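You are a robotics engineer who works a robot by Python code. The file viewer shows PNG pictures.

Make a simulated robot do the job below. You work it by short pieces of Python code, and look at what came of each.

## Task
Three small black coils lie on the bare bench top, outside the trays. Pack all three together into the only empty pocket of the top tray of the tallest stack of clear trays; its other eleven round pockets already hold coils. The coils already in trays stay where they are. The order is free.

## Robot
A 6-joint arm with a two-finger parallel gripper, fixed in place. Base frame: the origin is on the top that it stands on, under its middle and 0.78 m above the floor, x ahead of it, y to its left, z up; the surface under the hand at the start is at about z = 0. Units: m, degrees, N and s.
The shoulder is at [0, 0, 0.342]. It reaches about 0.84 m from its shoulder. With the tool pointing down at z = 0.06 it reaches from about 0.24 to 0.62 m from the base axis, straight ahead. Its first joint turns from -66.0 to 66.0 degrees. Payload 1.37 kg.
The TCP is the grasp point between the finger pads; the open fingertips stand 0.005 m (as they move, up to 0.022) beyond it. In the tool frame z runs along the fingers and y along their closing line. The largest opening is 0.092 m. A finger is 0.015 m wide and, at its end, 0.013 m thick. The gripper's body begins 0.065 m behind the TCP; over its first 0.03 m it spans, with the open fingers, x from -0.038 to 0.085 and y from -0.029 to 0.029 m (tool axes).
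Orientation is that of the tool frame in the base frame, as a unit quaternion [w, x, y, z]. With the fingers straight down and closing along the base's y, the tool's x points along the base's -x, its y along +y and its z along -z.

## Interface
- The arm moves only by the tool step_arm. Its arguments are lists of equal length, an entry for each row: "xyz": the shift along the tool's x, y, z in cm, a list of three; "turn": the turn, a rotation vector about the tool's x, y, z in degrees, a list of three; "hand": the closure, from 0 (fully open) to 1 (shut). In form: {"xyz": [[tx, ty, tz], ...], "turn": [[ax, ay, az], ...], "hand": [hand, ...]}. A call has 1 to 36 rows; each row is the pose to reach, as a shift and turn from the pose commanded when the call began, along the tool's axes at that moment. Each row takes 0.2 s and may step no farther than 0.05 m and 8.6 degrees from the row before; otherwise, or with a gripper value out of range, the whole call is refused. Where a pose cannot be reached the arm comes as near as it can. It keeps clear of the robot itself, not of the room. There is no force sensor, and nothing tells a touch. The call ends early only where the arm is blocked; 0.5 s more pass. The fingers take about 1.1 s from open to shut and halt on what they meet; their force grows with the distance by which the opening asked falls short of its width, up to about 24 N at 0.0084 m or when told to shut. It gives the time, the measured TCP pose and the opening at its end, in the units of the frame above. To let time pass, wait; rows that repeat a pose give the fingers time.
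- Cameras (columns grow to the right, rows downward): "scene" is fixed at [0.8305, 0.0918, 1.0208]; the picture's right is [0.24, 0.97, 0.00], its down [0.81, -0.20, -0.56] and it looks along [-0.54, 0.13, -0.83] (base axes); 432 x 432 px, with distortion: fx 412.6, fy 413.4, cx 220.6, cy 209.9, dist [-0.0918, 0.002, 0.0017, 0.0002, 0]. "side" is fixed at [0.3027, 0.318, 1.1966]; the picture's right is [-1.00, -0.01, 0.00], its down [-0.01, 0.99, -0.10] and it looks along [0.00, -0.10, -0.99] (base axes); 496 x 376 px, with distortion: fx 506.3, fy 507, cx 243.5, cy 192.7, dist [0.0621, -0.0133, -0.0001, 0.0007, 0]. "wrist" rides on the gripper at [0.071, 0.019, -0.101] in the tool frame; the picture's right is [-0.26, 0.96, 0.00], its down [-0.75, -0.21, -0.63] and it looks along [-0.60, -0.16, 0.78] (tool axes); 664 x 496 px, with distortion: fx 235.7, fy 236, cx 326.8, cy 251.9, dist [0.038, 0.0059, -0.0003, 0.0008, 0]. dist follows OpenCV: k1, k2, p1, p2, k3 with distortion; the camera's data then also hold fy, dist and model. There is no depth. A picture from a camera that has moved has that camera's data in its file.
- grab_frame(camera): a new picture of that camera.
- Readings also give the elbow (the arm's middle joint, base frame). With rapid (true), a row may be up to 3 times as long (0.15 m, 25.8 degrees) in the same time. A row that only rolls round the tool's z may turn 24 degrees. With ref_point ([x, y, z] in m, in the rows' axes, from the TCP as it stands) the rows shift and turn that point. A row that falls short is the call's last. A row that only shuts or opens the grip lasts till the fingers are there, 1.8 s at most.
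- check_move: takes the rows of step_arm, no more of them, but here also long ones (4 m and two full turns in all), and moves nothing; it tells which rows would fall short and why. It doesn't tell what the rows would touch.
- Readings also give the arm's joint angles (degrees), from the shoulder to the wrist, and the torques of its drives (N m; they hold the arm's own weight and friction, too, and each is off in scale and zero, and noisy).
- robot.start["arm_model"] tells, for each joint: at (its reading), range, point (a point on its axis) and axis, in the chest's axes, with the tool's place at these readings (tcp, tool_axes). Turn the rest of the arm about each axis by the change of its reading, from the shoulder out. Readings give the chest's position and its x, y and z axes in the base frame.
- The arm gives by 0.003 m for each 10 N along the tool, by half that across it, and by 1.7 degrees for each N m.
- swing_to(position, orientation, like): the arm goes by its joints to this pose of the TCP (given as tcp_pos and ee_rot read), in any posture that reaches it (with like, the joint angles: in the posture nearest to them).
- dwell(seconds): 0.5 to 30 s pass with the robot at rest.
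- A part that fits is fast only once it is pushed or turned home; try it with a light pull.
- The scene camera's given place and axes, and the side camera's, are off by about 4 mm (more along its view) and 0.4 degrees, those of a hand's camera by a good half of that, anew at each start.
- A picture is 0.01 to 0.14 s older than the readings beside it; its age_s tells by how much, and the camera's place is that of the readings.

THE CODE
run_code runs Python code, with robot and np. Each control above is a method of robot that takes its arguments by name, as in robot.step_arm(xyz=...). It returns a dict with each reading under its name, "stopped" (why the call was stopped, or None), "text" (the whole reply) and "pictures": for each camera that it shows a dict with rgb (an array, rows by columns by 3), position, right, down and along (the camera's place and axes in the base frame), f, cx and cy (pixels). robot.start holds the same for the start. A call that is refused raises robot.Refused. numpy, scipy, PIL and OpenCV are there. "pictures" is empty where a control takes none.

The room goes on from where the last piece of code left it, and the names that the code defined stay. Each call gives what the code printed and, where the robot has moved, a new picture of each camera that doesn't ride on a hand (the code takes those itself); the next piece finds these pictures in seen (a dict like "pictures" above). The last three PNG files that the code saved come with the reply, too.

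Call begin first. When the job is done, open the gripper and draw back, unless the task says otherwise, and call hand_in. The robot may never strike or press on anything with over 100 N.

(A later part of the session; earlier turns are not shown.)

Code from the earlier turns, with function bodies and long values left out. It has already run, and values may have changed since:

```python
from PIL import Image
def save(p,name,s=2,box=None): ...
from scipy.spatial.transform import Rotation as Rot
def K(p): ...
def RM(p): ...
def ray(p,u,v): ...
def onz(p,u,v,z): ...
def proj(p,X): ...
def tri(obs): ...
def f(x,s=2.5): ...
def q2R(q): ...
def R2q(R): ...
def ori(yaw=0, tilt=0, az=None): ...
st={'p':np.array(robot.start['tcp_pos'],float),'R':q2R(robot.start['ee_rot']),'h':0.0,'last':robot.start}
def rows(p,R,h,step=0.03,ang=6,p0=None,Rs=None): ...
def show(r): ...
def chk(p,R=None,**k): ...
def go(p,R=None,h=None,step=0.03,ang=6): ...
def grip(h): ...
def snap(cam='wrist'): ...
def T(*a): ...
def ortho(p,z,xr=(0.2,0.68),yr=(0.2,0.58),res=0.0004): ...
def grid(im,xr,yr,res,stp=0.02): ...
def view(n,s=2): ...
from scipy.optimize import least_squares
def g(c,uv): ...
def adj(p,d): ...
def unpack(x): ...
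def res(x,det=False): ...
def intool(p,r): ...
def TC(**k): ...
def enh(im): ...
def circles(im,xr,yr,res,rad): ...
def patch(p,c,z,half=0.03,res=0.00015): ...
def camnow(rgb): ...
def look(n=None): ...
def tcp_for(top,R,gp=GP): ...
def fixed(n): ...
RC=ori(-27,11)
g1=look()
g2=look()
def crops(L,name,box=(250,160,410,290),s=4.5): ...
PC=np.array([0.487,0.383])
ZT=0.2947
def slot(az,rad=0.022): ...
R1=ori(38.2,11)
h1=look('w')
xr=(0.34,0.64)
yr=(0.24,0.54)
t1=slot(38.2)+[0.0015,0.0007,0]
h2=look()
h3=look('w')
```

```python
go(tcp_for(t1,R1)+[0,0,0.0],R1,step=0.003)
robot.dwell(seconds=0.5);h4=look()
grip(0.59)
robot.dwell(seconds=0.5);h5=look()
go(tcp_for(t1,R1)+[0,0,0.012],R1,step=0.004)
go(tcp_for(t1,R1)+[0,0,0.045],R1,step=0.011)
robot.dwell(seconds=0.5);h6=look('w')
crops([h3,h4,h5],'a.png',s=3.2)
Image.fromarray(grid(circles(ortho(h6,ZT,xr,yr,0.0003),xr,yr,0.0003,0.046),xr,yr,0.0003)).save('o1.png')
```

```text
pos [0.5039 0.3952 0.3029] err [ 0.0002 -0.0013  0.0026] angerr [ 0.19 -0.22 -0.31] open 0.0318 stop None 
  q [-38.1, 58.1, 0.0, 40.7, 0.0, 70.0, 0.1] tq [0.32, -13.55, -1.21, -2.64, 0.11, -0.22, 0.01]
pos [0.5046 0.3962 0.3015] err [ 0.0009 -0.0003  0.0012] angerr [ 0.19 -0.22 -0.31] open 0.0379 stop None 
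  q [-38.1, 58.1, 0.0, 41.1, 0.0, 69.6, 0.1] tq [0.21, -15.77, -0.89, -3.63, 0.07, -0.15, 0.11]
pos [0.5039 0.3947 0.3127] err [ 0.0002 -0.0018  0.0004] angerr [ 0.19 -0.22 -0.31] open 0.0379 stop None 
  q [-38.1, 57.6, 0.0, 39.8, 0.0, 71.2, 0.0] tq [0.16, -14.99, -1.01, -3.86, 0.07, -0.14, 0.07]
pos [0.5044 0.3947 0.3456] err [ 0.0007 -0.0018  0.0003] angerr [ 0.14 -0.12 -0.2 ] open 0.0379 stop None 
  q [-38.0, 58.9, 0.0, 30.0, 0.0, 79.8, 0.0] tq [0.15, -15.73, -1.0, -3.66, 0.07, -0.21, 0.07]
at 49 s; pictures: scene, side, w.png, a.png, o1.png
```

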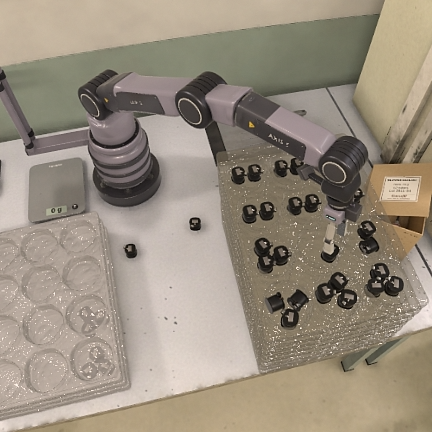

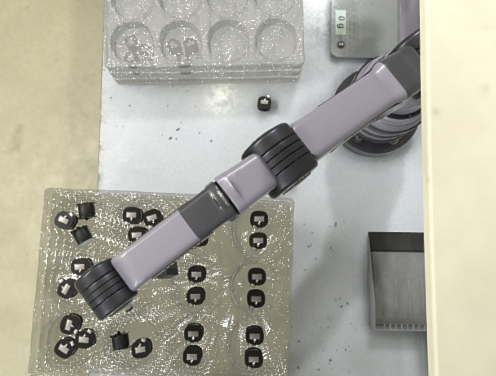

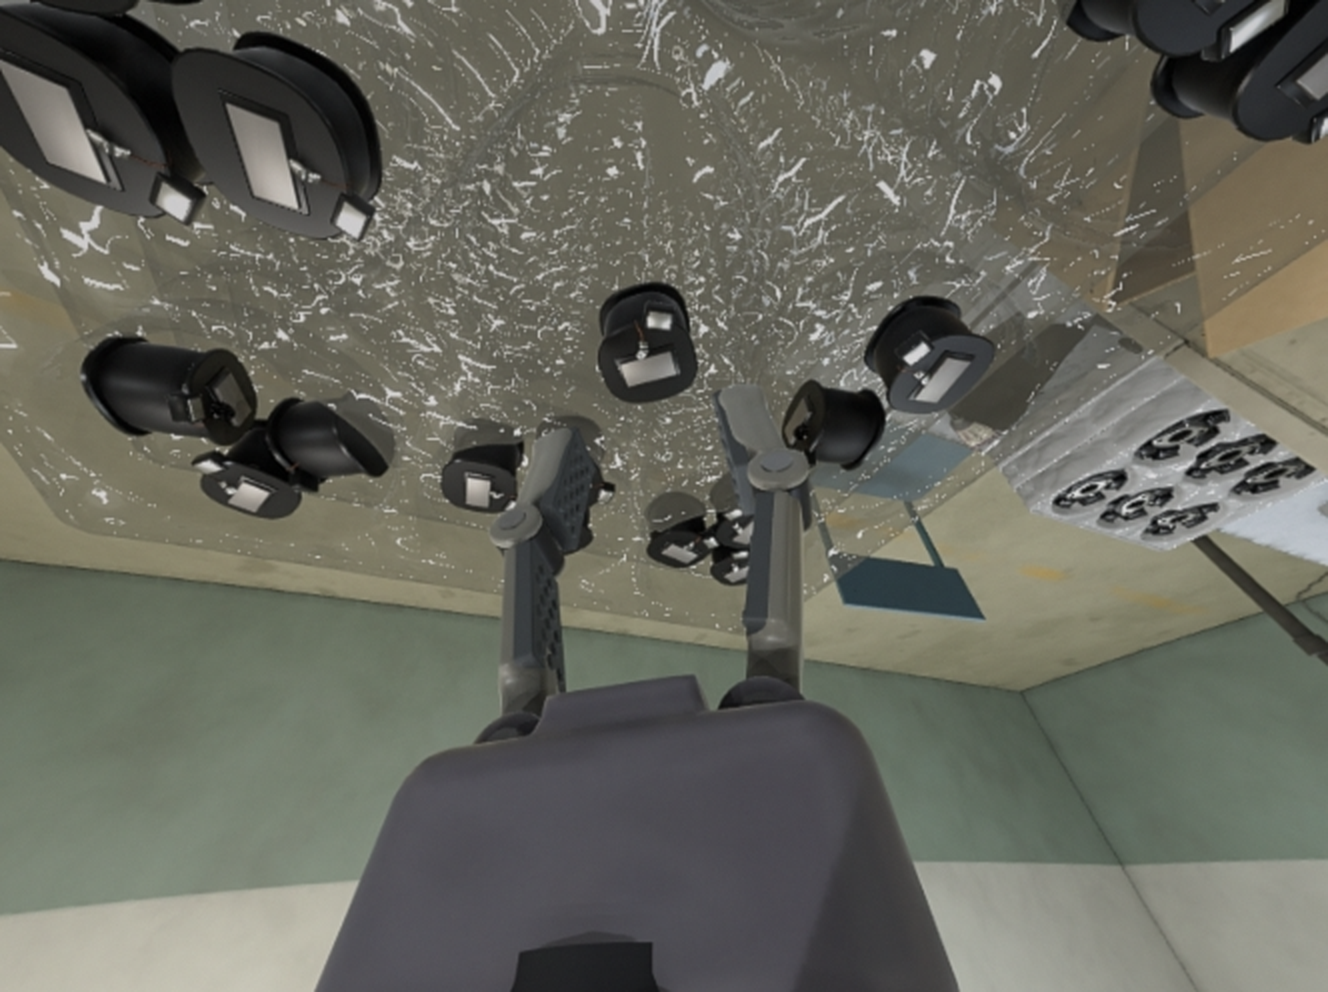

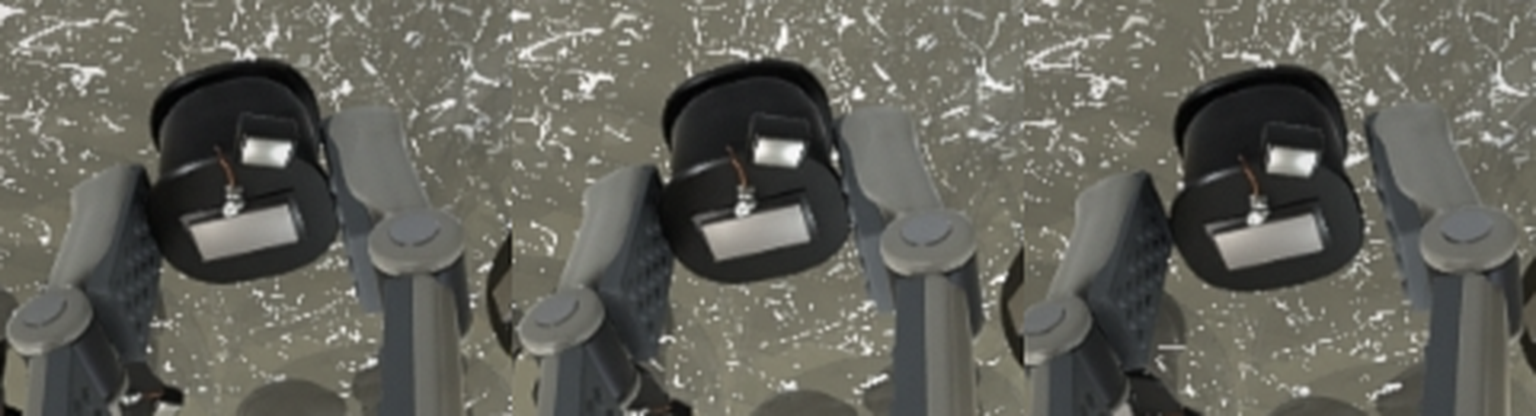

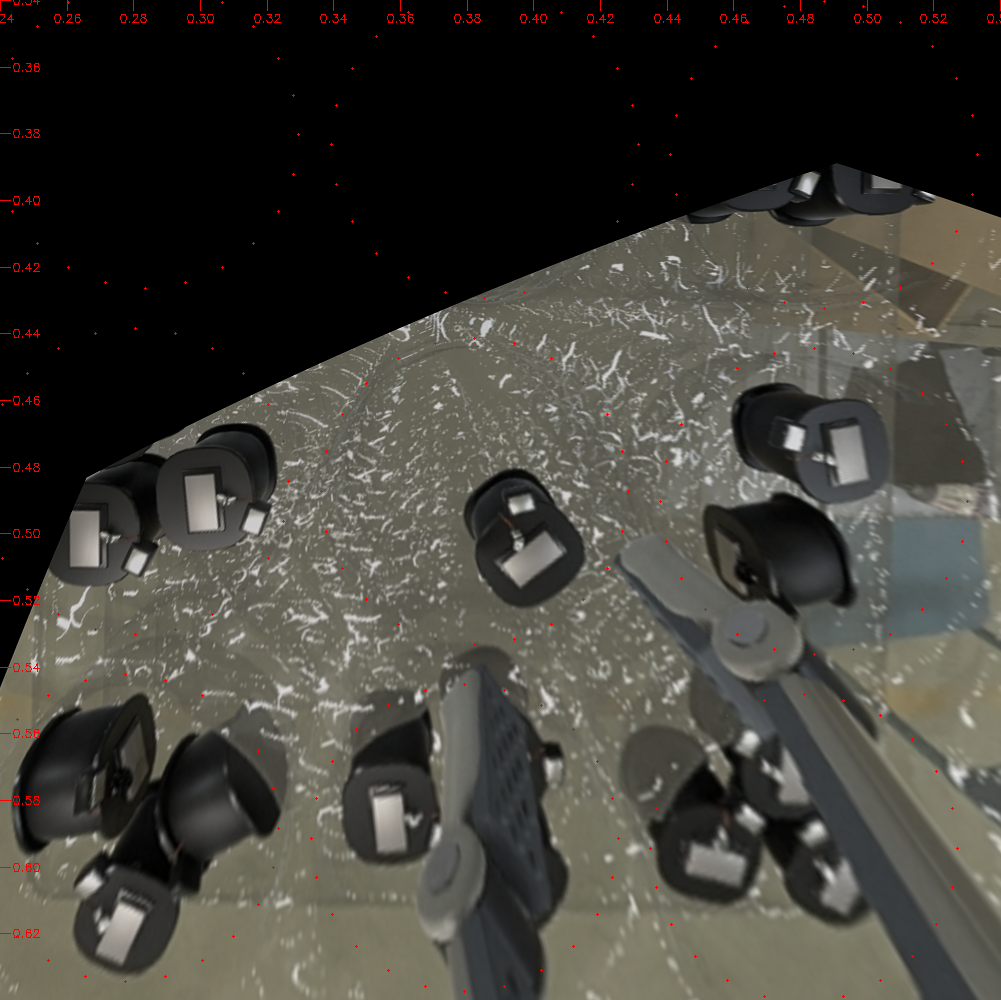

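```python
AM=robot.start['arm_model'];CH=np.array([-0.0004,0.0009,0.3404])
at=np.array(AM['at']);pt=np.array(AM['point']);axs=np.array(AM['axis']);TA=np.array(AM['tool_axes']).T
def fk(q):
    R=np.eye(3);t=np.zeros(3);ps=[];As=[]
    for i in range(7):
        ps.append(R@pt[i]+t+CH);As.append(R@axs[i])
        if i==2: continue
        Ri=Rot.from_rotvec(axs[i]/np.linalg.norm(axs[i])*np.radians(q[i]-at[i])).as_matrix()
        t=t+R@(pt[i]-Ri@pt[i]);R=R@Ri
    return R@np.array(AM['tcp'])+t+CH,Rot.from_matrix(R@TA),np.array(ps),np.array(As)
def ik(p,R,q0):
    idx=[0,1,3,4,5,6]
    def e(x):
        q=np.zeros(7);q[idx]=x;pp,RR,_,_=fk(q);return np.r_[(pp-p)*1000,np.degrees((RR*R.inv()).as_rotvec())*3,(x-np.array(q0)[idx])*1e-3]
    s=least_squares(e,np.array(q0,float)[idx]);q=np.zeros(7);q[idx]=s.x;return q,np.abs(s.fun[:6]).max()
print(fk(st['last']['joint angles'])[0],st['last']['tcp_pos'])
def plan(ws,q=None,n=5):
    q=st['last']['joint angles'] if q is None else q;p0,Rs=fk(q)[:2]
    for p,R in ws:
        rv=(Rs.inv()*R).as_rotvec()
        for i in range(1,n+1):
            pi=p0+(np.array(p)-p0)*i/n;Ri=Rs*Rot.from_rotvec(rv*i/n);q,e=ik(pi,Ri,q);P_=fk(q)[2]
            print(pi.round(3),q.round(0),'e%.1f'%e,'wrist',P_[5].round(3),'elb',P_[3].round(3))
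        p0,Rs=np.array(p),R;print()
    return q
topA=np.array([0.2567,-0.021,0.027]);topB=np.array([0.2129,0.1689,0.027])
RA=ori(-96,11);RB=ori(-14.5,11)
qa=plan([([0.44,0.33,0.39],R1),([0.38,0.05,0.39],ori(-20,11)),([0.30,0.02,0.22],ori(-96,11)),(tcp_for(topA,RA)+[0,0,0.04],RA),(tcp_for(topA,RA),RA)],n=3)
qb=plan([([0.44,0.33,0.39],R1),([0.38,0.05,0.39],ori(-14.5,11)),([0.26,0.09,0.2],RB),(tcp_for(topB,RB)+[0,0,0.04],RB),(tcp_for(topB,RB),RB)],n=3)
```

```text
[0.5052 0.3959 0.345 ] [0.5044, 0.3947, 0.3456]
[0.483 0.374 0.36 ] [-38.  49.   0.  48.   0.  72.  -0.] e0.0 wrist [0.454 0.351 0.55 ] elb [0.229 0.178 0.553]
[0.462 0.352 0.375] [-37.  42.   0.  59.   0.  68.  -1.] e0.0 wrist [0.432 0.329 0.565] elb [0.207 0.158 0.588]
[0.44 0.33 0.39] [-37.  35.   0.  68.   0.  66.  -2.] e0.0 wrist [0.411 0.307 0.58 ] elb [0.185 0.139 0.616]

[0.42  0.237 0.39 ] [-30.  24.   0.  88.  -3.  58.  13.] e0.0 wrist [0.385 0.225 0.58 ] elb [0.149 0.088 0.656]
[0.4   0.143 0.39 ] [-21.  15.   0. 101.  -5.  54.  25.] e0.0 wrist [0.363 0.144 0.58 ] elb [0.115 0.046 0.678]
[0.38 0.05 0.39] [-10.  10.   0. 109.  -7.  52.  34.] e0.0 wrist [0.345 0.063 0.58 ] elb [0.088 0.017 0.689]

[0.353 0.04  0.333] [-11.  12.   0. 119. -13.  44.  66.] e0.0 wrist [0.327 0.066 0.524] elb [0.099 0.021 0.685]
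[0.327 0.03  0.277] [-12.  16.   0. 127. -19.  36.  97.] e0.0 wrist [0.314 0.065 0.467] elb [0.127 0.027 0.676]
[0.3  0.02 0.22] [-10.  23.   0. 133. -23.  28. 127.] e0.0 wrist [0.304 0.057 0.41 ] elb [0.167 0.032 0.657]

[0.285 0.007 0.171] [ -8.  31.   0. 138. -39.  17. 142.] e0.0 wrist [0.289 0.044 0.361] elb [0.208 0.032 0.632]
[ 0.271 -0.006  0.122] [ -6.  40.   0. 142. -87.  11. 189.] e0.0 wrist [0.274 0.03  0.312] elb [0.253 0.028 0.595]
[ 0.256 -0.02   0.073] [  -4.   51.    0.  143. -136.   16.  237.] e0.0 wrist [0.26  0.017 0.263] elb [0.296 0.019 0.544]

[ 0.256 -0.02   0.059] [  -4.   53.    0.  142. -141.   17.  242.] e0.0 wrist [0.26  0.017 0.25 ] elb [0.305 0.02  0.529]
[ 0.256 -0.02   0.046] [  -4.   56.    0.  141. -144.   19.  245.] e0.0 wrist [0.26  0.017 0.236] elb [0.314 0.021 0.514]
[ 0.256 -0.02   0.033] [  -4.   59.    0.  140. -147.   20.  248.] e0.0 wrist [0.26  0.017 0.223] elb [0.322 0.021 0.499]

[0.483 0.374 0.36 ] [-38.  49.   0.  48.   0.  72.  -0.] e0.0 wrist [0.454 0.351 0.55 ] elb [0.229 0.178 0.553]
[0.462 0.352 0.375] [-37.  42.   0.  59.   0.  68.  -1.] e0.0 wrist [0.432 0.329 0.565] elb [0.207 0.158 0.588]
[0.44 0.33 0.39] [-37.  35.   0.  68.   0.  66.  -2.] e0.0 wrist [0.411 0.307 0.58 ] elb [0.185 0.139 0.616]

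[0.42  0.237 0.39 ] [-30.  24.   0.  88.  -2.  58.  10.] e0.0 wrist [0.385 0.224 0.58 ] elb [0.149 0.087 0.656]
[0.4   0.143 0.39 ] [-21.  15.   0. 101.  -4.  53.  20.] e0.0 wrist [0.363 0.141 0.58 ] elb [0.115 0.046 0.678]
[0.38 0.05 0.39] [-10.   9.   0. 109.  -6.  51.  27.] e0.0 wrist [0.344 0.059 0.58 ] elb [0.086 0.016 0.689]

[0.34  0.063 0.327] [-13.   9.   0. 124.  -8.  37.  34.] e0.0 wrist [0.304 0.073 0.517] elb [0.085 0.021 0.689]
[0.3   0.077 0.263] [-18.  13.   0. 137. -16.  21.  47.] e0.0 wrist [0.264 0.086 0.454] elb [0.105 0.035 0.683]
[0.26 0.09 0.2 ] [-24.  22.   0. 147. -73.   7. 110.] e0.0 wrist [0.224 0.099 0.39 ] elb [0.148 0.066 0.661]

[0.244 0.116 0.158] [ -31.   32.    0.  149. -136.   11.  181.] e0.0 wrist [0.208 0.126 0.348] elb [0.183 0.111 0.63 ]
[0.227 0.143 0.115] [ -38.   42.    0.  148. -151.   18.  205.] e0.0 wrist [0.191 0.152 0.305] elb [0.204 0.162 0.588]
[0.211 0.169 0.073] [ -45.   51.    0.  145. -156.   24.  217.] e0.0 wrist [0.175 0.178 0.263] elb [0.209 0.213 0.542]

[0.211 0.169 0.059] [ -45.   54.    0.  144. -157.   25.  219.] e0.0 wrist [0.175 0.178 0.25 ] elb [0.216 0.22  0.527]
[0.211 0.169 0.046] [ -45.   57.    0.  143. -159.   27.  220.] e0.0 wrist [0.175 0.178 0.236] elb [0.222 0.226 0.512]
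[0.211 0.169 0.033] [ -45.   59.    0.  142. -160.   29.  222.] e0.0 wrist [0.175 0.178 0.223] elb [0.227 0.232 0.496]
at 49 s; pictures: none, as the robot has not moved
```

```python
RA=ori(-96,0)
go([0.44,0.33,0.39],R1,step=0.02)
go([0.39,0.06,0.39],ori(-20,0),h=0.45)
go([0.33,0.02,0.22],RA)
a0=look('w0')
chk(tcp_for(topA,RA)+[0,0,0.04],RA,step=0.025)
plan([(tcp_for(topA,RA)+[0,0,0.04],RA),(tcp_for(topA,RA),RA)],n=6)
Image.fromarray(np.hstack([patch(a0,topA,0.027),patch(a0,topB,0.027)])).save('a.png')
```

```text
pos [0.4399 0.328  0.3912] err [-0.0001 -0.002   0.0012] angerr [ 0.32 -0.3  -0.19] open 0.0379 stop None 
  q [-36.5, 34.8, 0.0, 69.0, 0.4, 64.8, -1.7] tq [0.29, -11.95, -1.03, -4.13, 0.1, -0.05, 0.06]
pos [0.3923 0.0582 0.3909] err [ 0.0023 -0.0018  0.0009] angerr [ 0.21 -0.15 -0.15] open 0.0506 stop None 
  q [-8.4, 16.1, 0.0, 99.2, 0.1, 64.7, 28.7] tq [-0.26, -8.49, -0.91, -3.67, 0.03, 0.08, 0.14]
pos [0.3316 0.0208 0.2218] err [0.0016 0.0008 0.0018] angerr [ 0.    0.   -0.08] open 0.0506 stop None 
  q [-3.5, 25.1, 0.0, 128.4, 0.0, 26.5, 99.5] tq [0.0, -8.4, -0.85, -1.99, -0.01, -0.05, 0.12]
every row is in reach
[0.319 0.014 0.195] [ -2.  28.   0. 132.   0.  20.  98.] e0.0 wrist [0.319 0.014 0.389] elb [0.194 0.009 0.643]
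[0.306 0.007 0.171] [ -1.  31.   0. 135.   0.  13.  97.] e0.0 wrist [0.306 0.007 0.365] elb [0.211 0.005 0.631]
[0.294 0.    0.146] [  0.  35.   0. 138.   0.   7.  96.] e0.0 wrist [0.294 0.    0.34 ] elb [0.23  0.    0.616]
[ 0.281 -0.007  0.122] [  2.  40.   0. 141.  -0.  -0.  95.] e0.0 wrist [ 0.281 -0.007  0.316] elb [ 0.251 -0.006  0.597]
[ 0.268 -0.014  0.097] [  3.  45.   0. 142.  -0.  -7.  93.] e0.0 wrist [ 0.268 -0.014  0.291] elb [ 0.272 -0.014  0.574]
[ 0.256 -0.021  0.073] [  5.  50.   0. 144.  -0. -14.  91.] e0.0 wrist [ 0.256 -0.021  0.267] elb [ 0.293 -0.024  0.548]

[ 0.256 -0.021  0.066] [  5.  51.   0. 143.  -0. -15.  91.] e0.0 wrist [ 0.256 -0.021  0.26 ] elb [ 0.298 -0.025  0.54 ]
[ 0.256 -0.021  0.059] [  5.  53.   0. 143.  -0. -16.  91.] e0.0 wrist [ 0.256 -0.021  0.253] elb [ 0.303 -0.025  0.533]
[ 0.256 -0.021  0.053] [  5.  54.   0. 142.  -0. -17.  91.] e0.0 wrist [ 0.256 -0.021  0.247] elb [ 0.307 -0.025  0.525]
[ 0.256 -0.021  0.046] [  5.  56.   0. 142.  -0. -18.  91.] e0.0 wrist [ 0.256 -0.021  0.24 ] elb [ 0.311 -0.026  0.518]
[ 0.256 -0.021  0.039] [  5.  57.   0. 141.  -0. -18.  91.] e0.0 wrist [ 0.256 -0.021  0.233] elb [ 0.316 -0.026  0.51 ]
[ 0.256 -0.021  0.033] [  5.  58.   0. 141.  -0. -19.  91.] e0.0 wrist [ 0.256 -0.021  0.227] elb [ 0.32  -0.026  0.503]
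at 56 s; pictures: scene, side, w0.png, a.png
```

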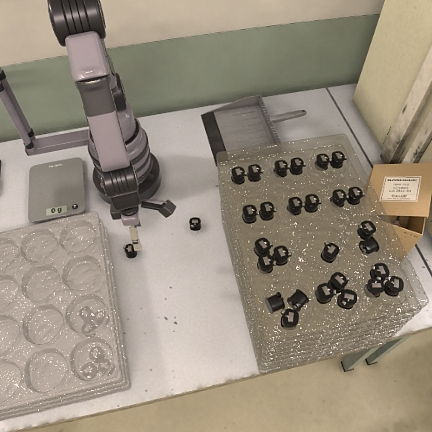

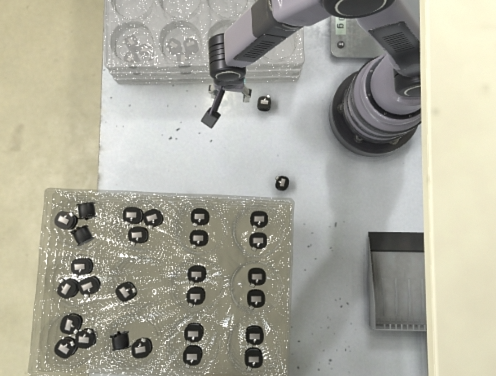

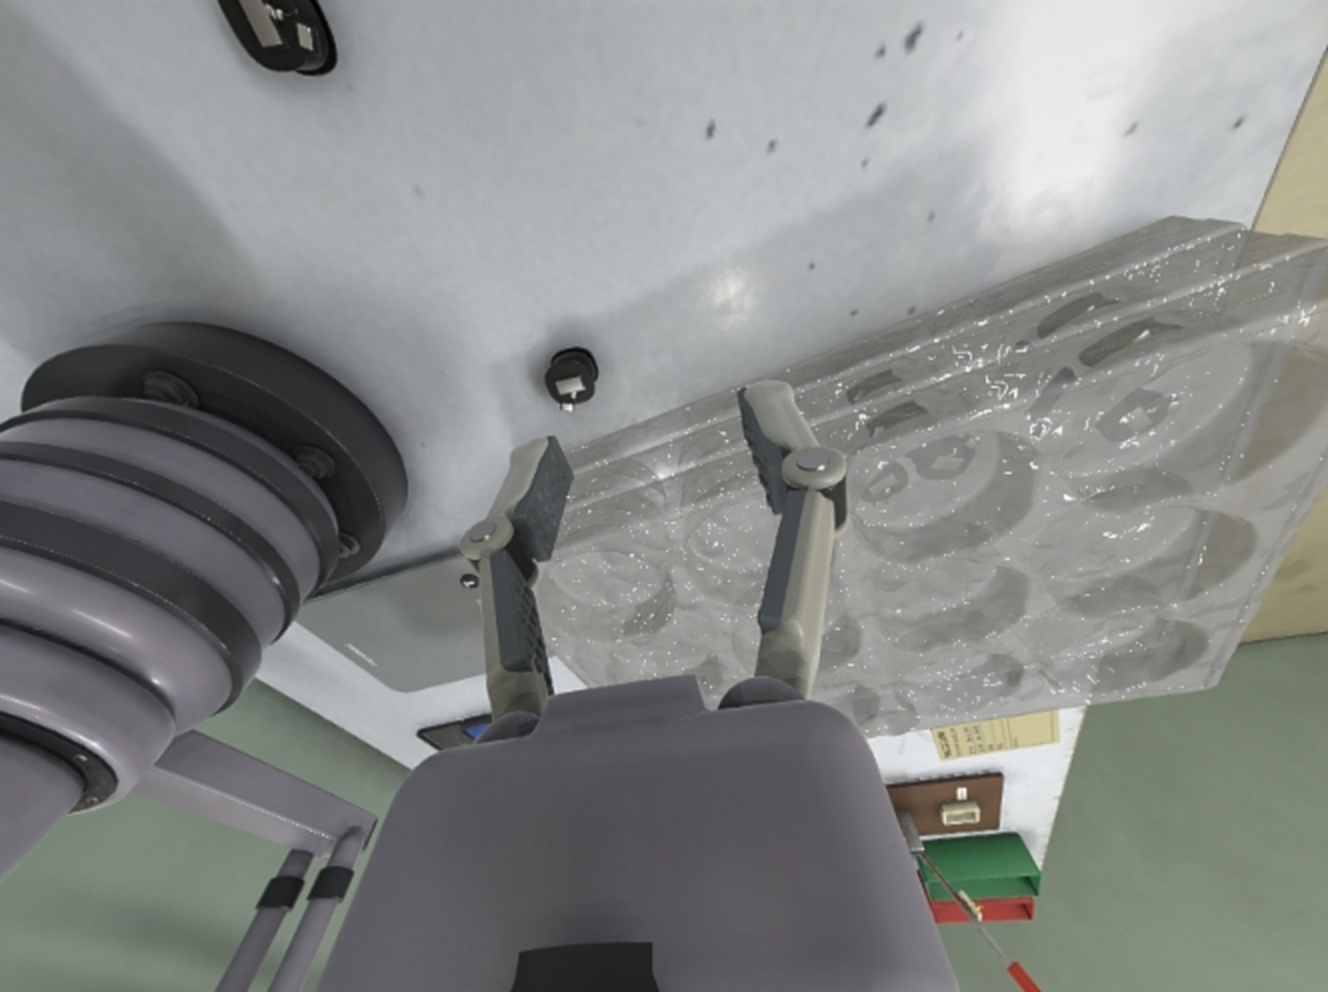

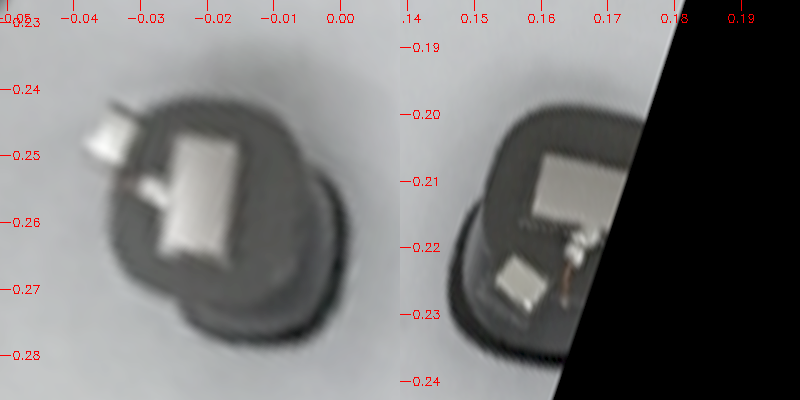

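```python
go([0.27,0.0,0.10],RA,step=0.025)
go(tcp_for(topA,RA)+[0,0,0.038],RA,step=0.015)
robot.dwell(seconds=0.5)
a1=look('w')
Image.fromarray(patch(a1,topA,0.0255)).save('a.png')
```

```text
pos [0.2717 0.0006 0.0975] err [ 0.0017  0.0006 -0.0025] angerr [ 0.    0.   -0.16] open 0.0506 stop None 
  q [-0.1, 44.8, 0.0, 141.8, -0.2, -6.5, 96.4] tq [-0.33, -9.85, -0.94, 0.13, 0.18, -0.06, 0.06]
pos [ 0.2566 -0.0214  0.0706] err [ 0.0009 -0.0004 -0.0001] angerr [ 0.    0.   -0.08] open 0.0506 stop None 
  q [4.7, 50.8, 0.0, 143.4, -0.2, -14.3, 91.5] tq [0.13, -10.26, -1.35, 0.25, 0.18, 0.1, 0.0]
at 60 s; pictures: scene, side, w.png, a.png
```

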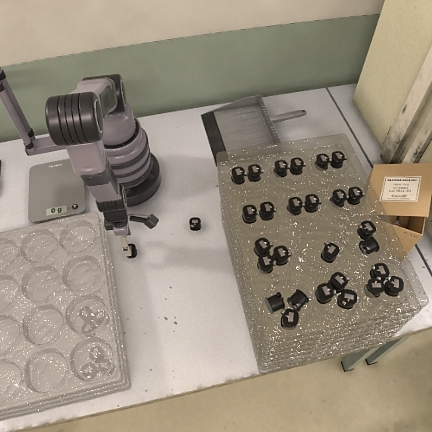

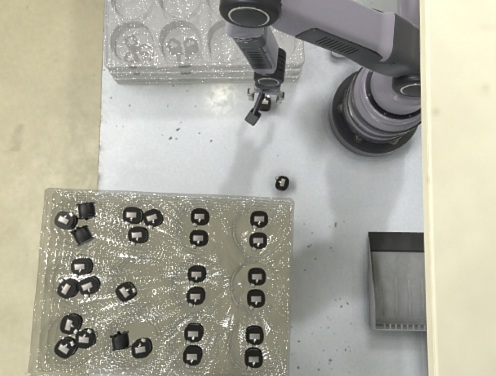

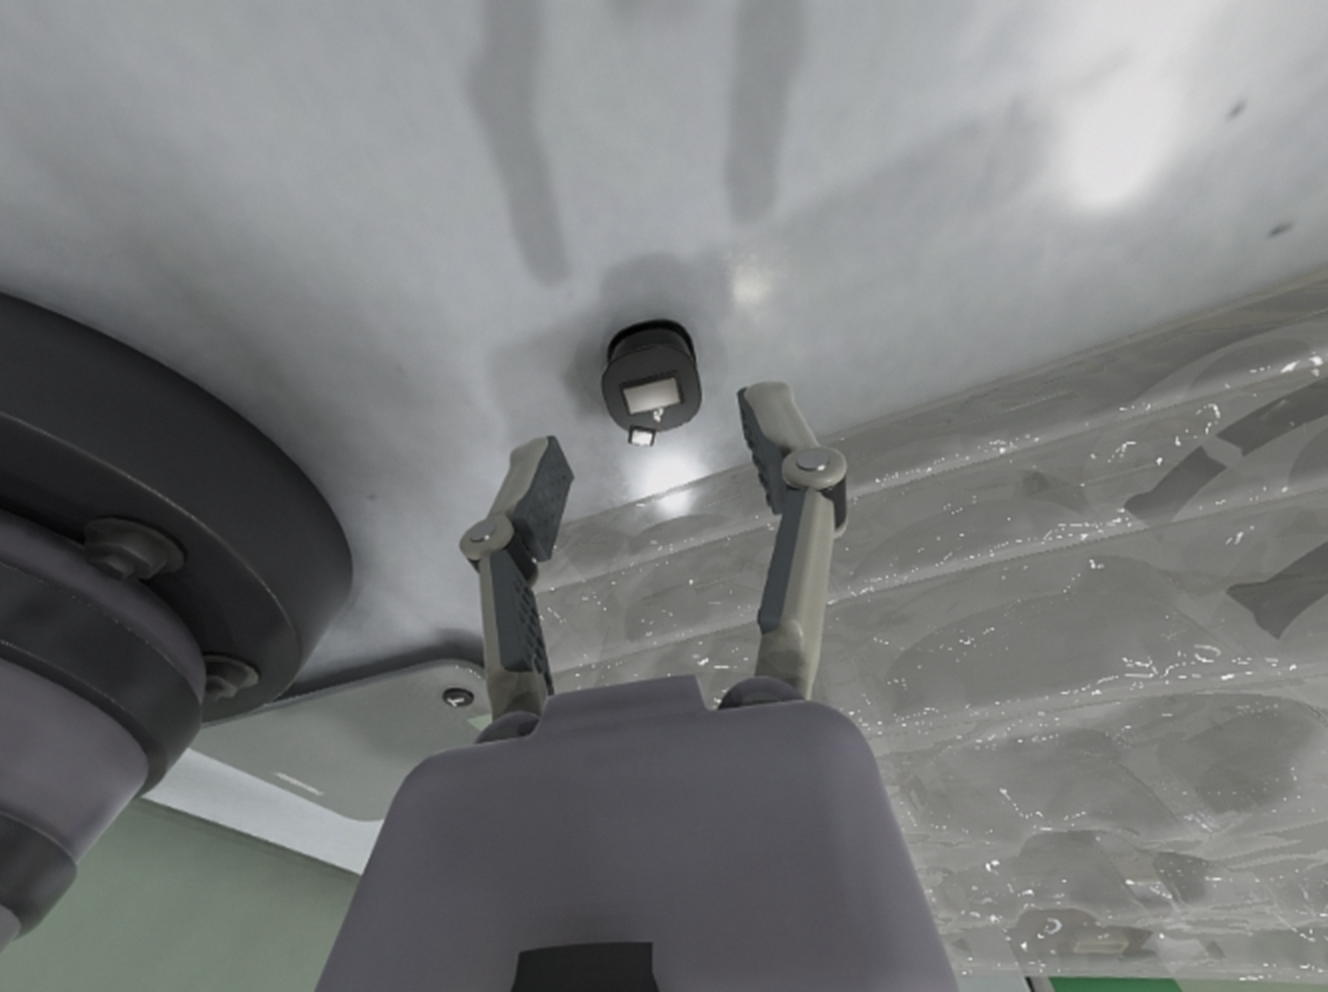

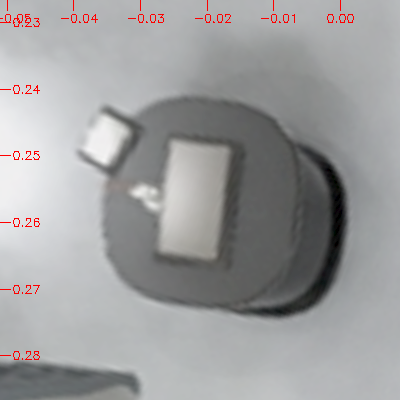

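```python
topA=np.array([0.2568,-0.0208,0.027])
go(tcp_for(topA,RA)+[0,0,0.0005],RA,step=0.007)
robot.dwell(seconds=0.5)
a2=look('w')
Image.fromarray(patch(a2,topA,0.0255)).save('a.png')
```

```text
pos [ 0.2552 -0.0201  0.031 ] err [-0.0006  0.0007 -0.0022] angerr [ 0.    0.   -0.08] open 0.0506 stop None 
  q [4.6, 58.9, 0.0, 140.8, 0.0, -19.7, 91.5] tq [0.17, -10.71, -1.07, 0.67, 0.07, -0.06, 0.02]
at 62 s; pictures: scene, side, w.png, a.png
```

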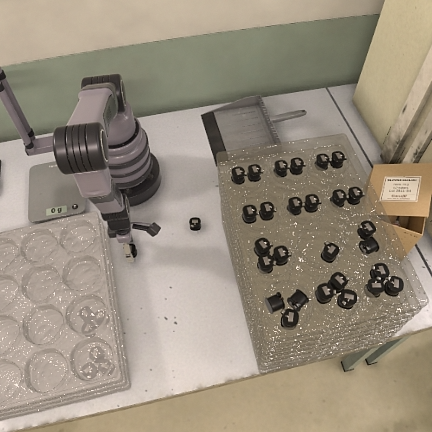

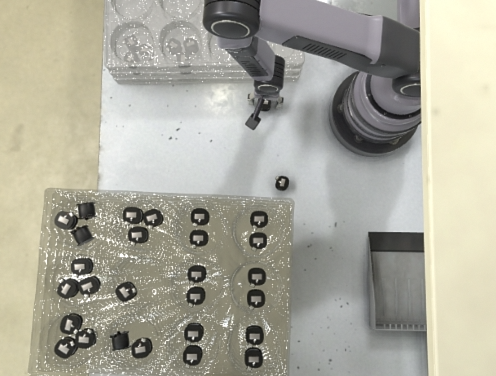

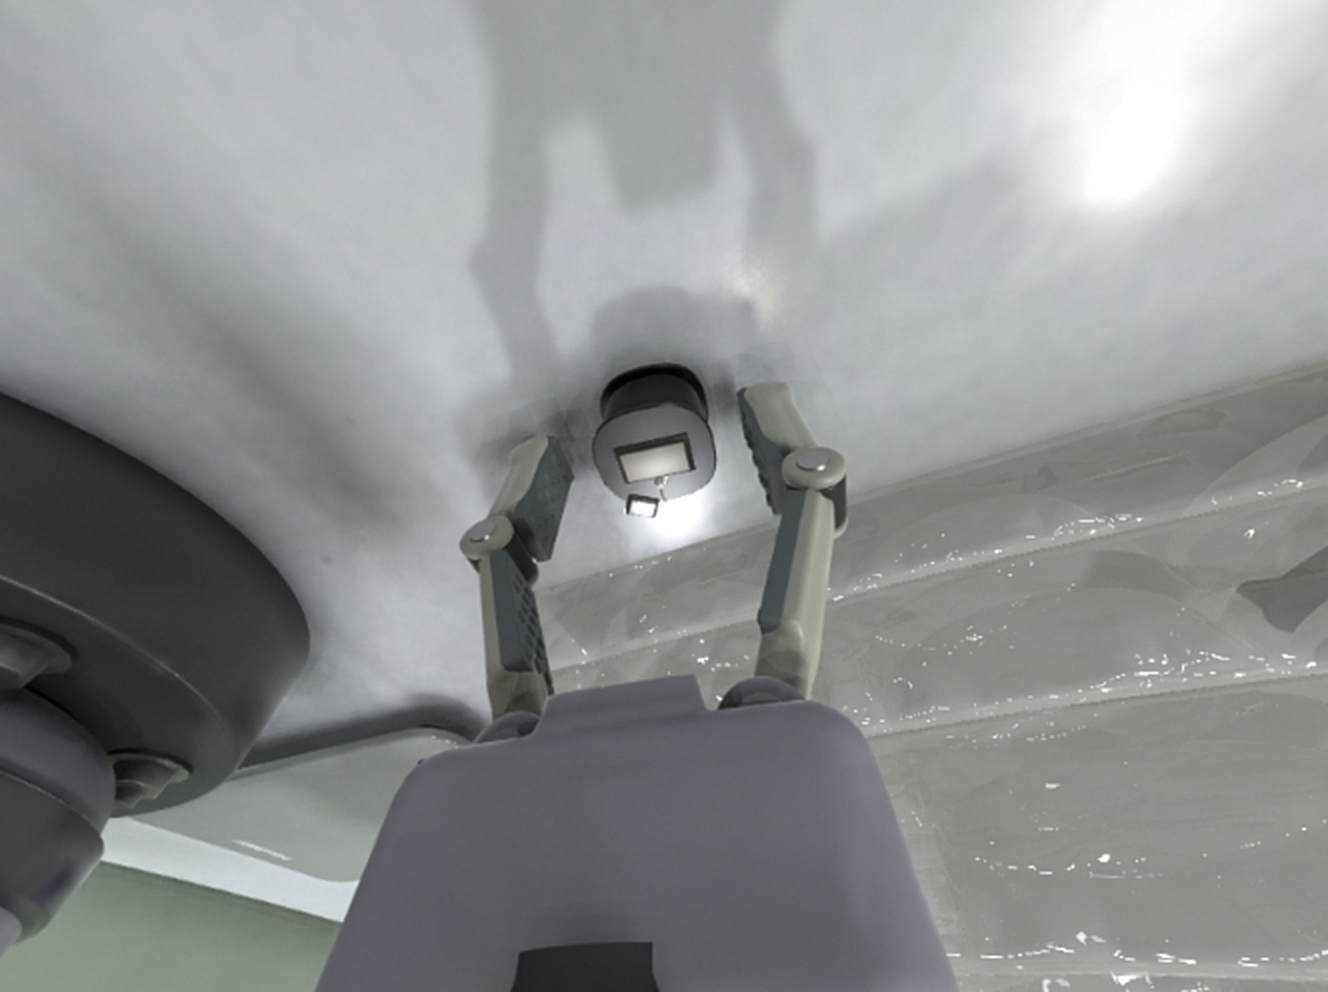

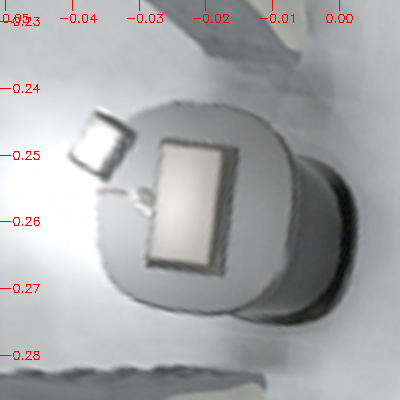

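```python
grip(0.76)
robot.dwell(seconds=0.5)
g1=look()
go(st['p']+[0.004,0.006,0.04],step=0.01)
robot.dwell(seconds=0.5)
g2=look()
crops([g1,g2],'a.png')
R2=ori(-81.8,0);t2=slot(-81.8)
R2h=Rot.from_rotvec(np.radians(4)*np.array([np.sin(np.radians(37)),-np.cos(np.radians(37)),0]))*R2
plan([([0.33,0.02,0.22],RA),([0.39,0.06,0.385],R2),([0.44,0.32,0.385],R2h),(tcp_for(t2,R2h)+[0,0,0.05],R2h),(tcp_for(t2,R2)+[0,0,0.025],R2),(tcp_for(t2,R2),R2)],n=2);
```

```text
pos [ 0.2551 -0.0201  0.0314] err [-0.0007  0.0007 -0.0018] angerr [ 0.    0.   -0.08] open 0.032 stop None 
  q [4.6, 58.8, 0.0, 140.8, 0.0, -19.7, 91.4] tq [0.23, -10.54, -1.42, 0.97, 0.11, 0.06, 0.08]
pos [ 0.26   -0.0149  0.0738] err [ 0.0002 -0.0001  0.0006] angerr [ 0.    0.   -0.08] open 0.032 stop None 
  q [3.4, 50.1, 0.0, 143.1, -0.1, -13.2, 92.7] tq [0.45, -9.99, -0.95, 0.36, 0.05, 0.01, 0.05]
[0.294 0.003 0.146] [ -0.  35.   0. 138.   0.   7.  96.] e0.0 wrist [0.294 0.003 0.34 ] elb [0.231 0.002 0.616]
[0.33 0.02 0.22] [ -3.  25.   0. 129.   0.  26.  99.] e0.0 wrist [0.33  0.02  0.414] elb [0.178 0.011 0.653]

[0.36  0.04  0.302] [ -6.  18.   0. 116.   0.  46.  95.] e0.0 wrist [0.36  0.04  0.496] elb [0.139 0.016 0.672]
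[0.39  0.06  0.385] [ -9.  16.   0. 100.   0.  64.  90.] e0.0 wrist [0.39  0.06  0.579] elb [0.127 0.02  0.676]

[0.415 0.19  0.385] [-24.  25.   0.  87.   0.  67. 106.] e0.0 wrist [0.41  0.186 0.579] elb [0.161 0.074 0.654]
[0.44  0.32  0.385] [-36.  39.   0.  62.   0.  75. 118.] e0.0 wrist [0.429 0.312 0.579] elb [0.2   0.146 0.601]

[0.464 0.34  0.368] [-36.  46.   0.  52.   0.  79. 118.] e0.0 wrist [0.454 0.332 0.561] elb [0.225 0.165 0.568]
[0.489 0.361 0.35 ] [-36.  55.   0.  36.   0.  85. 118.] e0.0 wrist [0.478 0.353 0.544] elb [0.251 0.186 0.52 ]

[0.489 0.361 0.338] [-36.  57.   0.  34.   0.  87. 118.] e0.0 wrist [0.484 0.357 0.532] elb [0.256 0.19  0.507]
[0.489 0.361 0.325] [-36.  60.   0.  31.   0.  89. 118.] e0.0 wrist [0.489 0.361 0.519] elb [0.262 0.194 0.493]

[0.489 0.361 0.313] [-36.  60.   0.  34.   0.  86. 118.] e0.0 wrist [0.489 0.361 0.507] elb [0.261 0.193 0.495]
[0.489 0.361 0.3  ] [-36.  60.   0.  37.   0.  84. 118.] e0.0 wrist [0.489 0.361 0.494] elb [0.261 0.193 0.496]
at 65 s; pictures: scene, side, a.png
```

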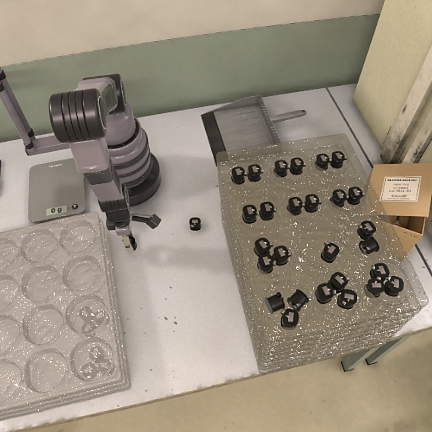

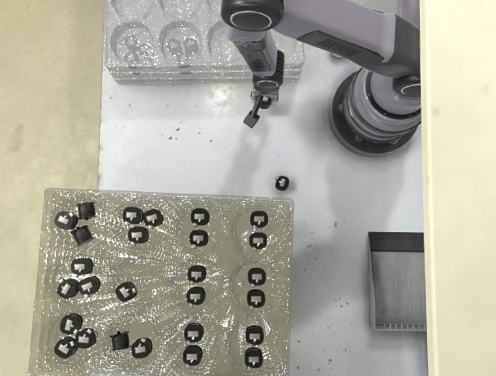

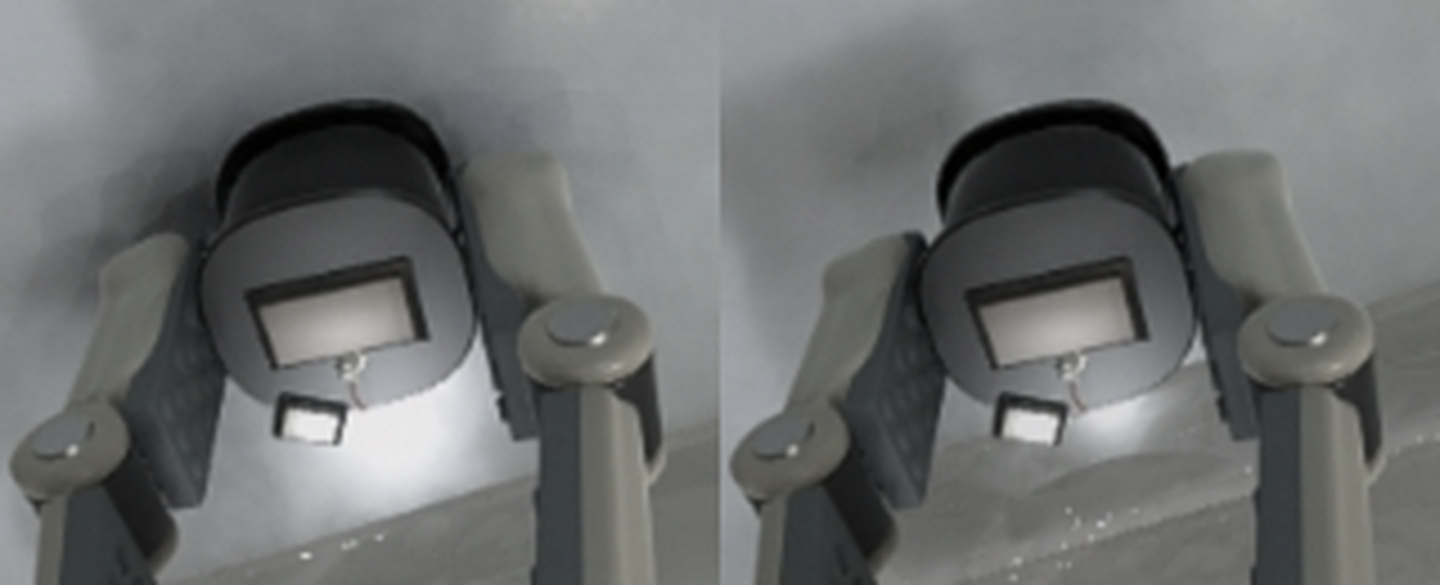

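```python
t2=slot(-81.8,0.0205)+[0.001,0.0005,0]
go([0.33,0.02,0.22],RA,step=0.022)
go([0.39,0.06,0.385],R2,step=0.025)
go([0.44,0.32,0.385],R2h,step=0.025)
go(tcp_for(t2,R2h)+[0,0,0.05],R2h,step=0.012)
robot.dwell(seconds=0.5)
h1=look('w')
Image.fromarray(grid(circles(ortho(h1,ZT,xr,yr,0.0003),xr,yr,0.0003,0.046),xr,yr,0.0003)).save('o1.png')
```

```text
pos [0.3319 0.0212 0.2202] err [0.0019 0.0012 0.0002] angerr [ 0.    0.   -0.08] open 0.032 stop None 
  q [-3.6, 25.1, 0.0, 128.6, 0.0, 26.3, 99.7] tq [0.55, -8.65, -1.05, -2.41, 0.18, -0.12, 0.05]
pos [0.3871 0.059  0.3872] err [-0.0029 -0.001   0.0022] angerr [-0.09  0.08 -0.01] open 0.032 stop None 
  q [-8.8, 15.9, 0.0, 100.5, -0.1, 63.6, 90.7] tq [0.78, -8.43, -1.27, -3.44, 0.07, -0.08, 0.03]
pos [0.4423 0.3185 0.3864] err [ 0.0023 -0.0015  0.0014] angerr [-0.12 -0.3  -0.1 ] open 0.032 stop None 
  q [-35.9, 38.9, 0.0, 61.6, -0.2, 75.3, 117.9] tq [0.32, -14.18, -1.06, -3.75, 0.17, -0.17, 0.05]
pos [0.4901 0.3617 0.3518] err [ 0.0006 -0.0012  0.0014] angerr [-0.12 -0.3  -0.01] open 0.032 stop None 
  q [-36.5, 55.6, 0.0, 35.5, -0.2, 84.8, 118.4] tq [0.59, -16.32, -1.07, -3.7, 0.06, -0.15, 0.05]
at 74 s; pictures: scene, side, w.png, o1.png
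```

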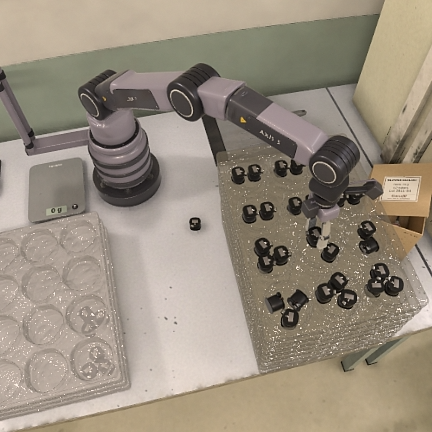

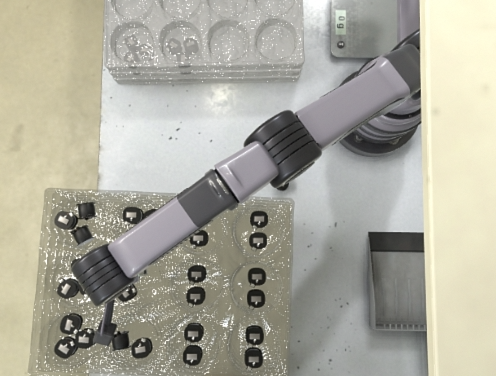

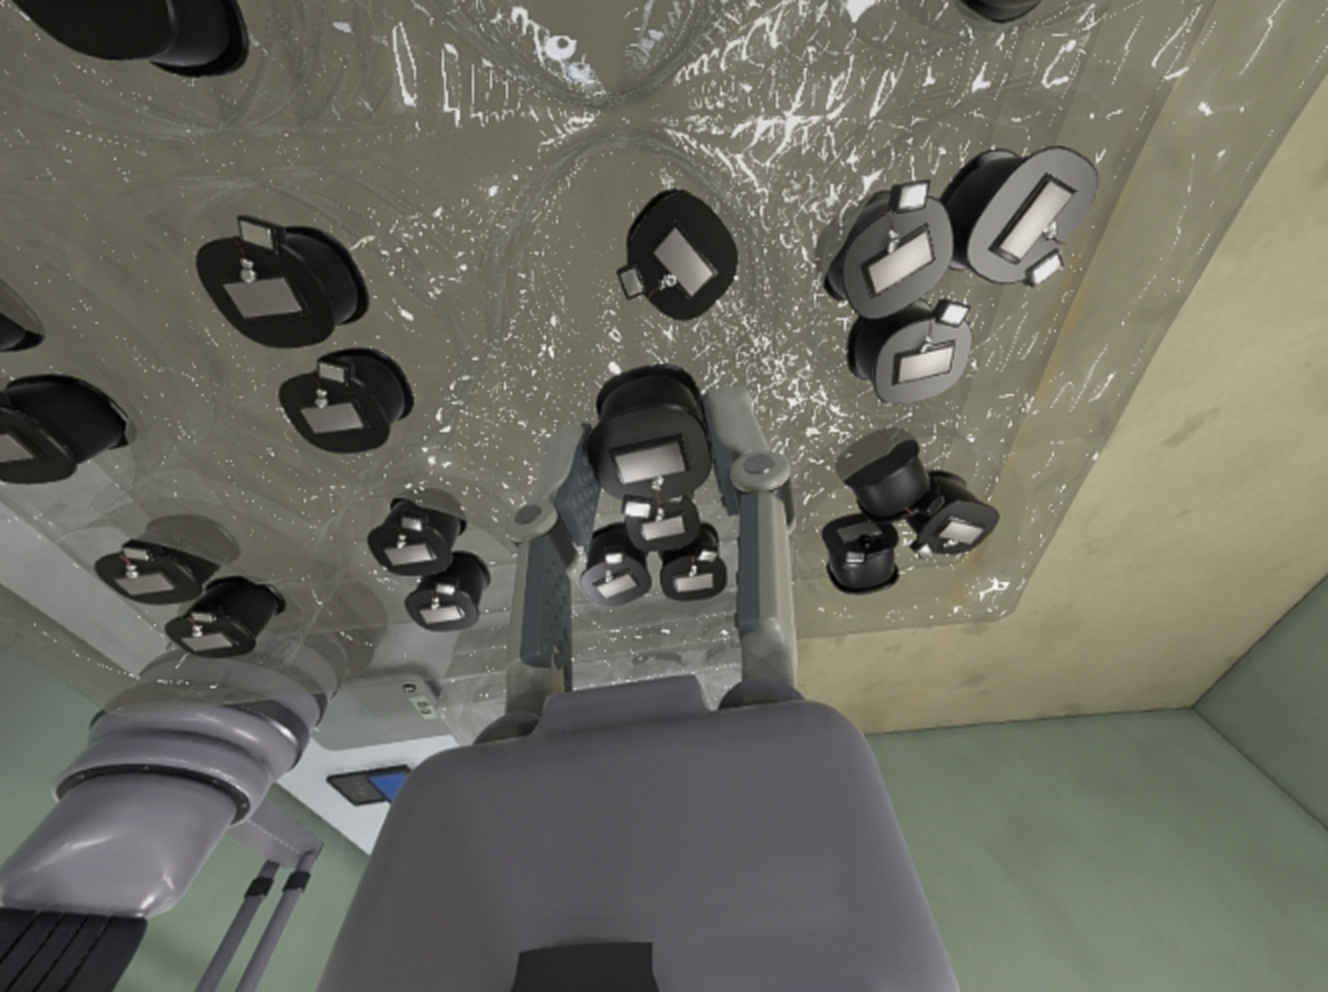

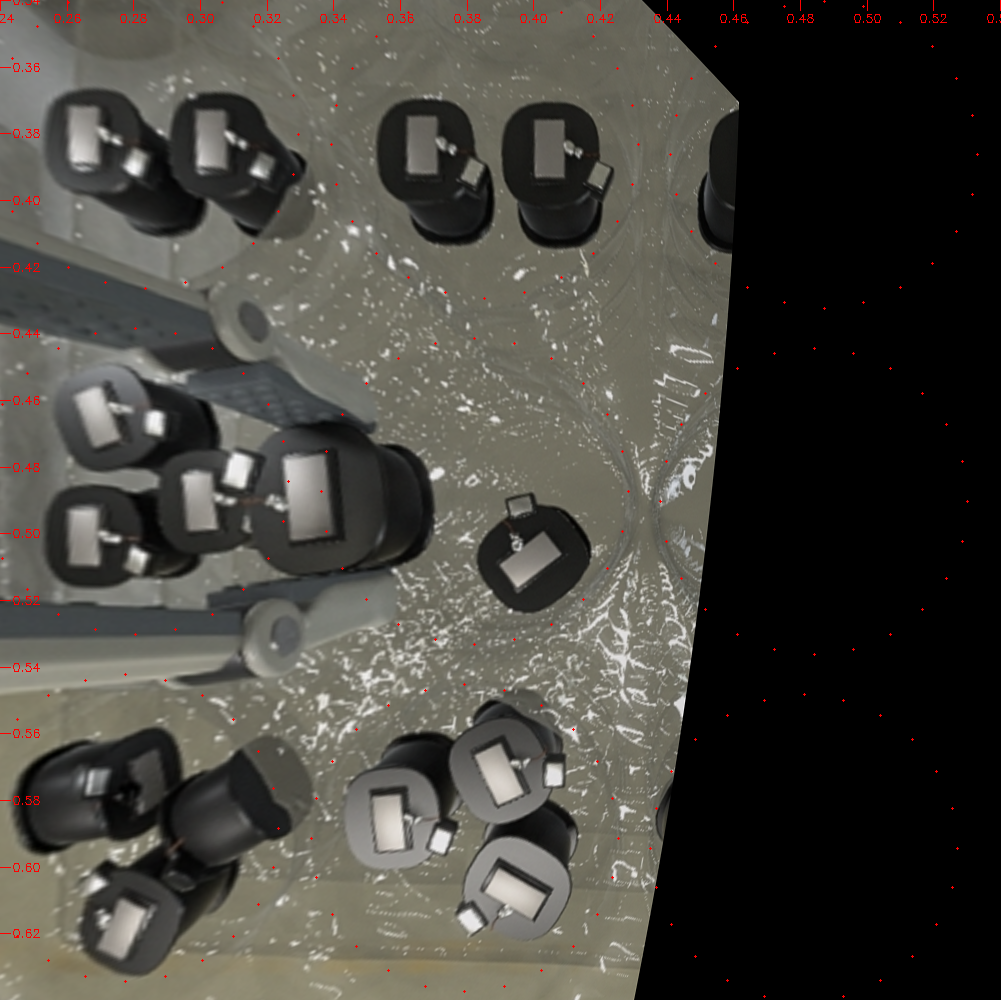

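```python
go(tcp_for(t2,R2)+[0,0,0.025],R2,step=0.008)
go(tcp_for(t2,R2)+[0,0,0.006],R2,step=0.005)
robot.dwell(seconds=0.5);h3=look('w')
crops([h1,h3],'a.png')
Image.fromarray(grid(circles(ortho(h3,ZT,xr,yr,0.0003),xr,yr,0.0003,0.046),xr,yr,0.0003)).save('o1.png')
```

```text
pos [0.4916 0.3637 0.3248] err [ 0.0017  0.0005 -0.0006] angerr [ 0.    0.   -0.09] open 0.032 stop None 
  q [-36.6, 61.2, 0.0, 28.7, -0.2, 90.0, 118.5] tq [-0.26, -16.38, -0.99, -3.96, 0.03, 0.06, 0.11]
pos [0.4912 0.362  0.3084] err [ 0.0013 -0.0012  0.002 ] angerr [ 0.01 -0.16 -0.09] open 0.032 stop None 
  q [-36.5, 61.0, 0.0, 32.8, -0.2, 86.1, 118.4] tq [0.05, -16.41, -0.77, -3.72, 0.11, -0.06, 0.06]
at 77 s; pictures: scene, side, w.png, a.png, o1.png
```

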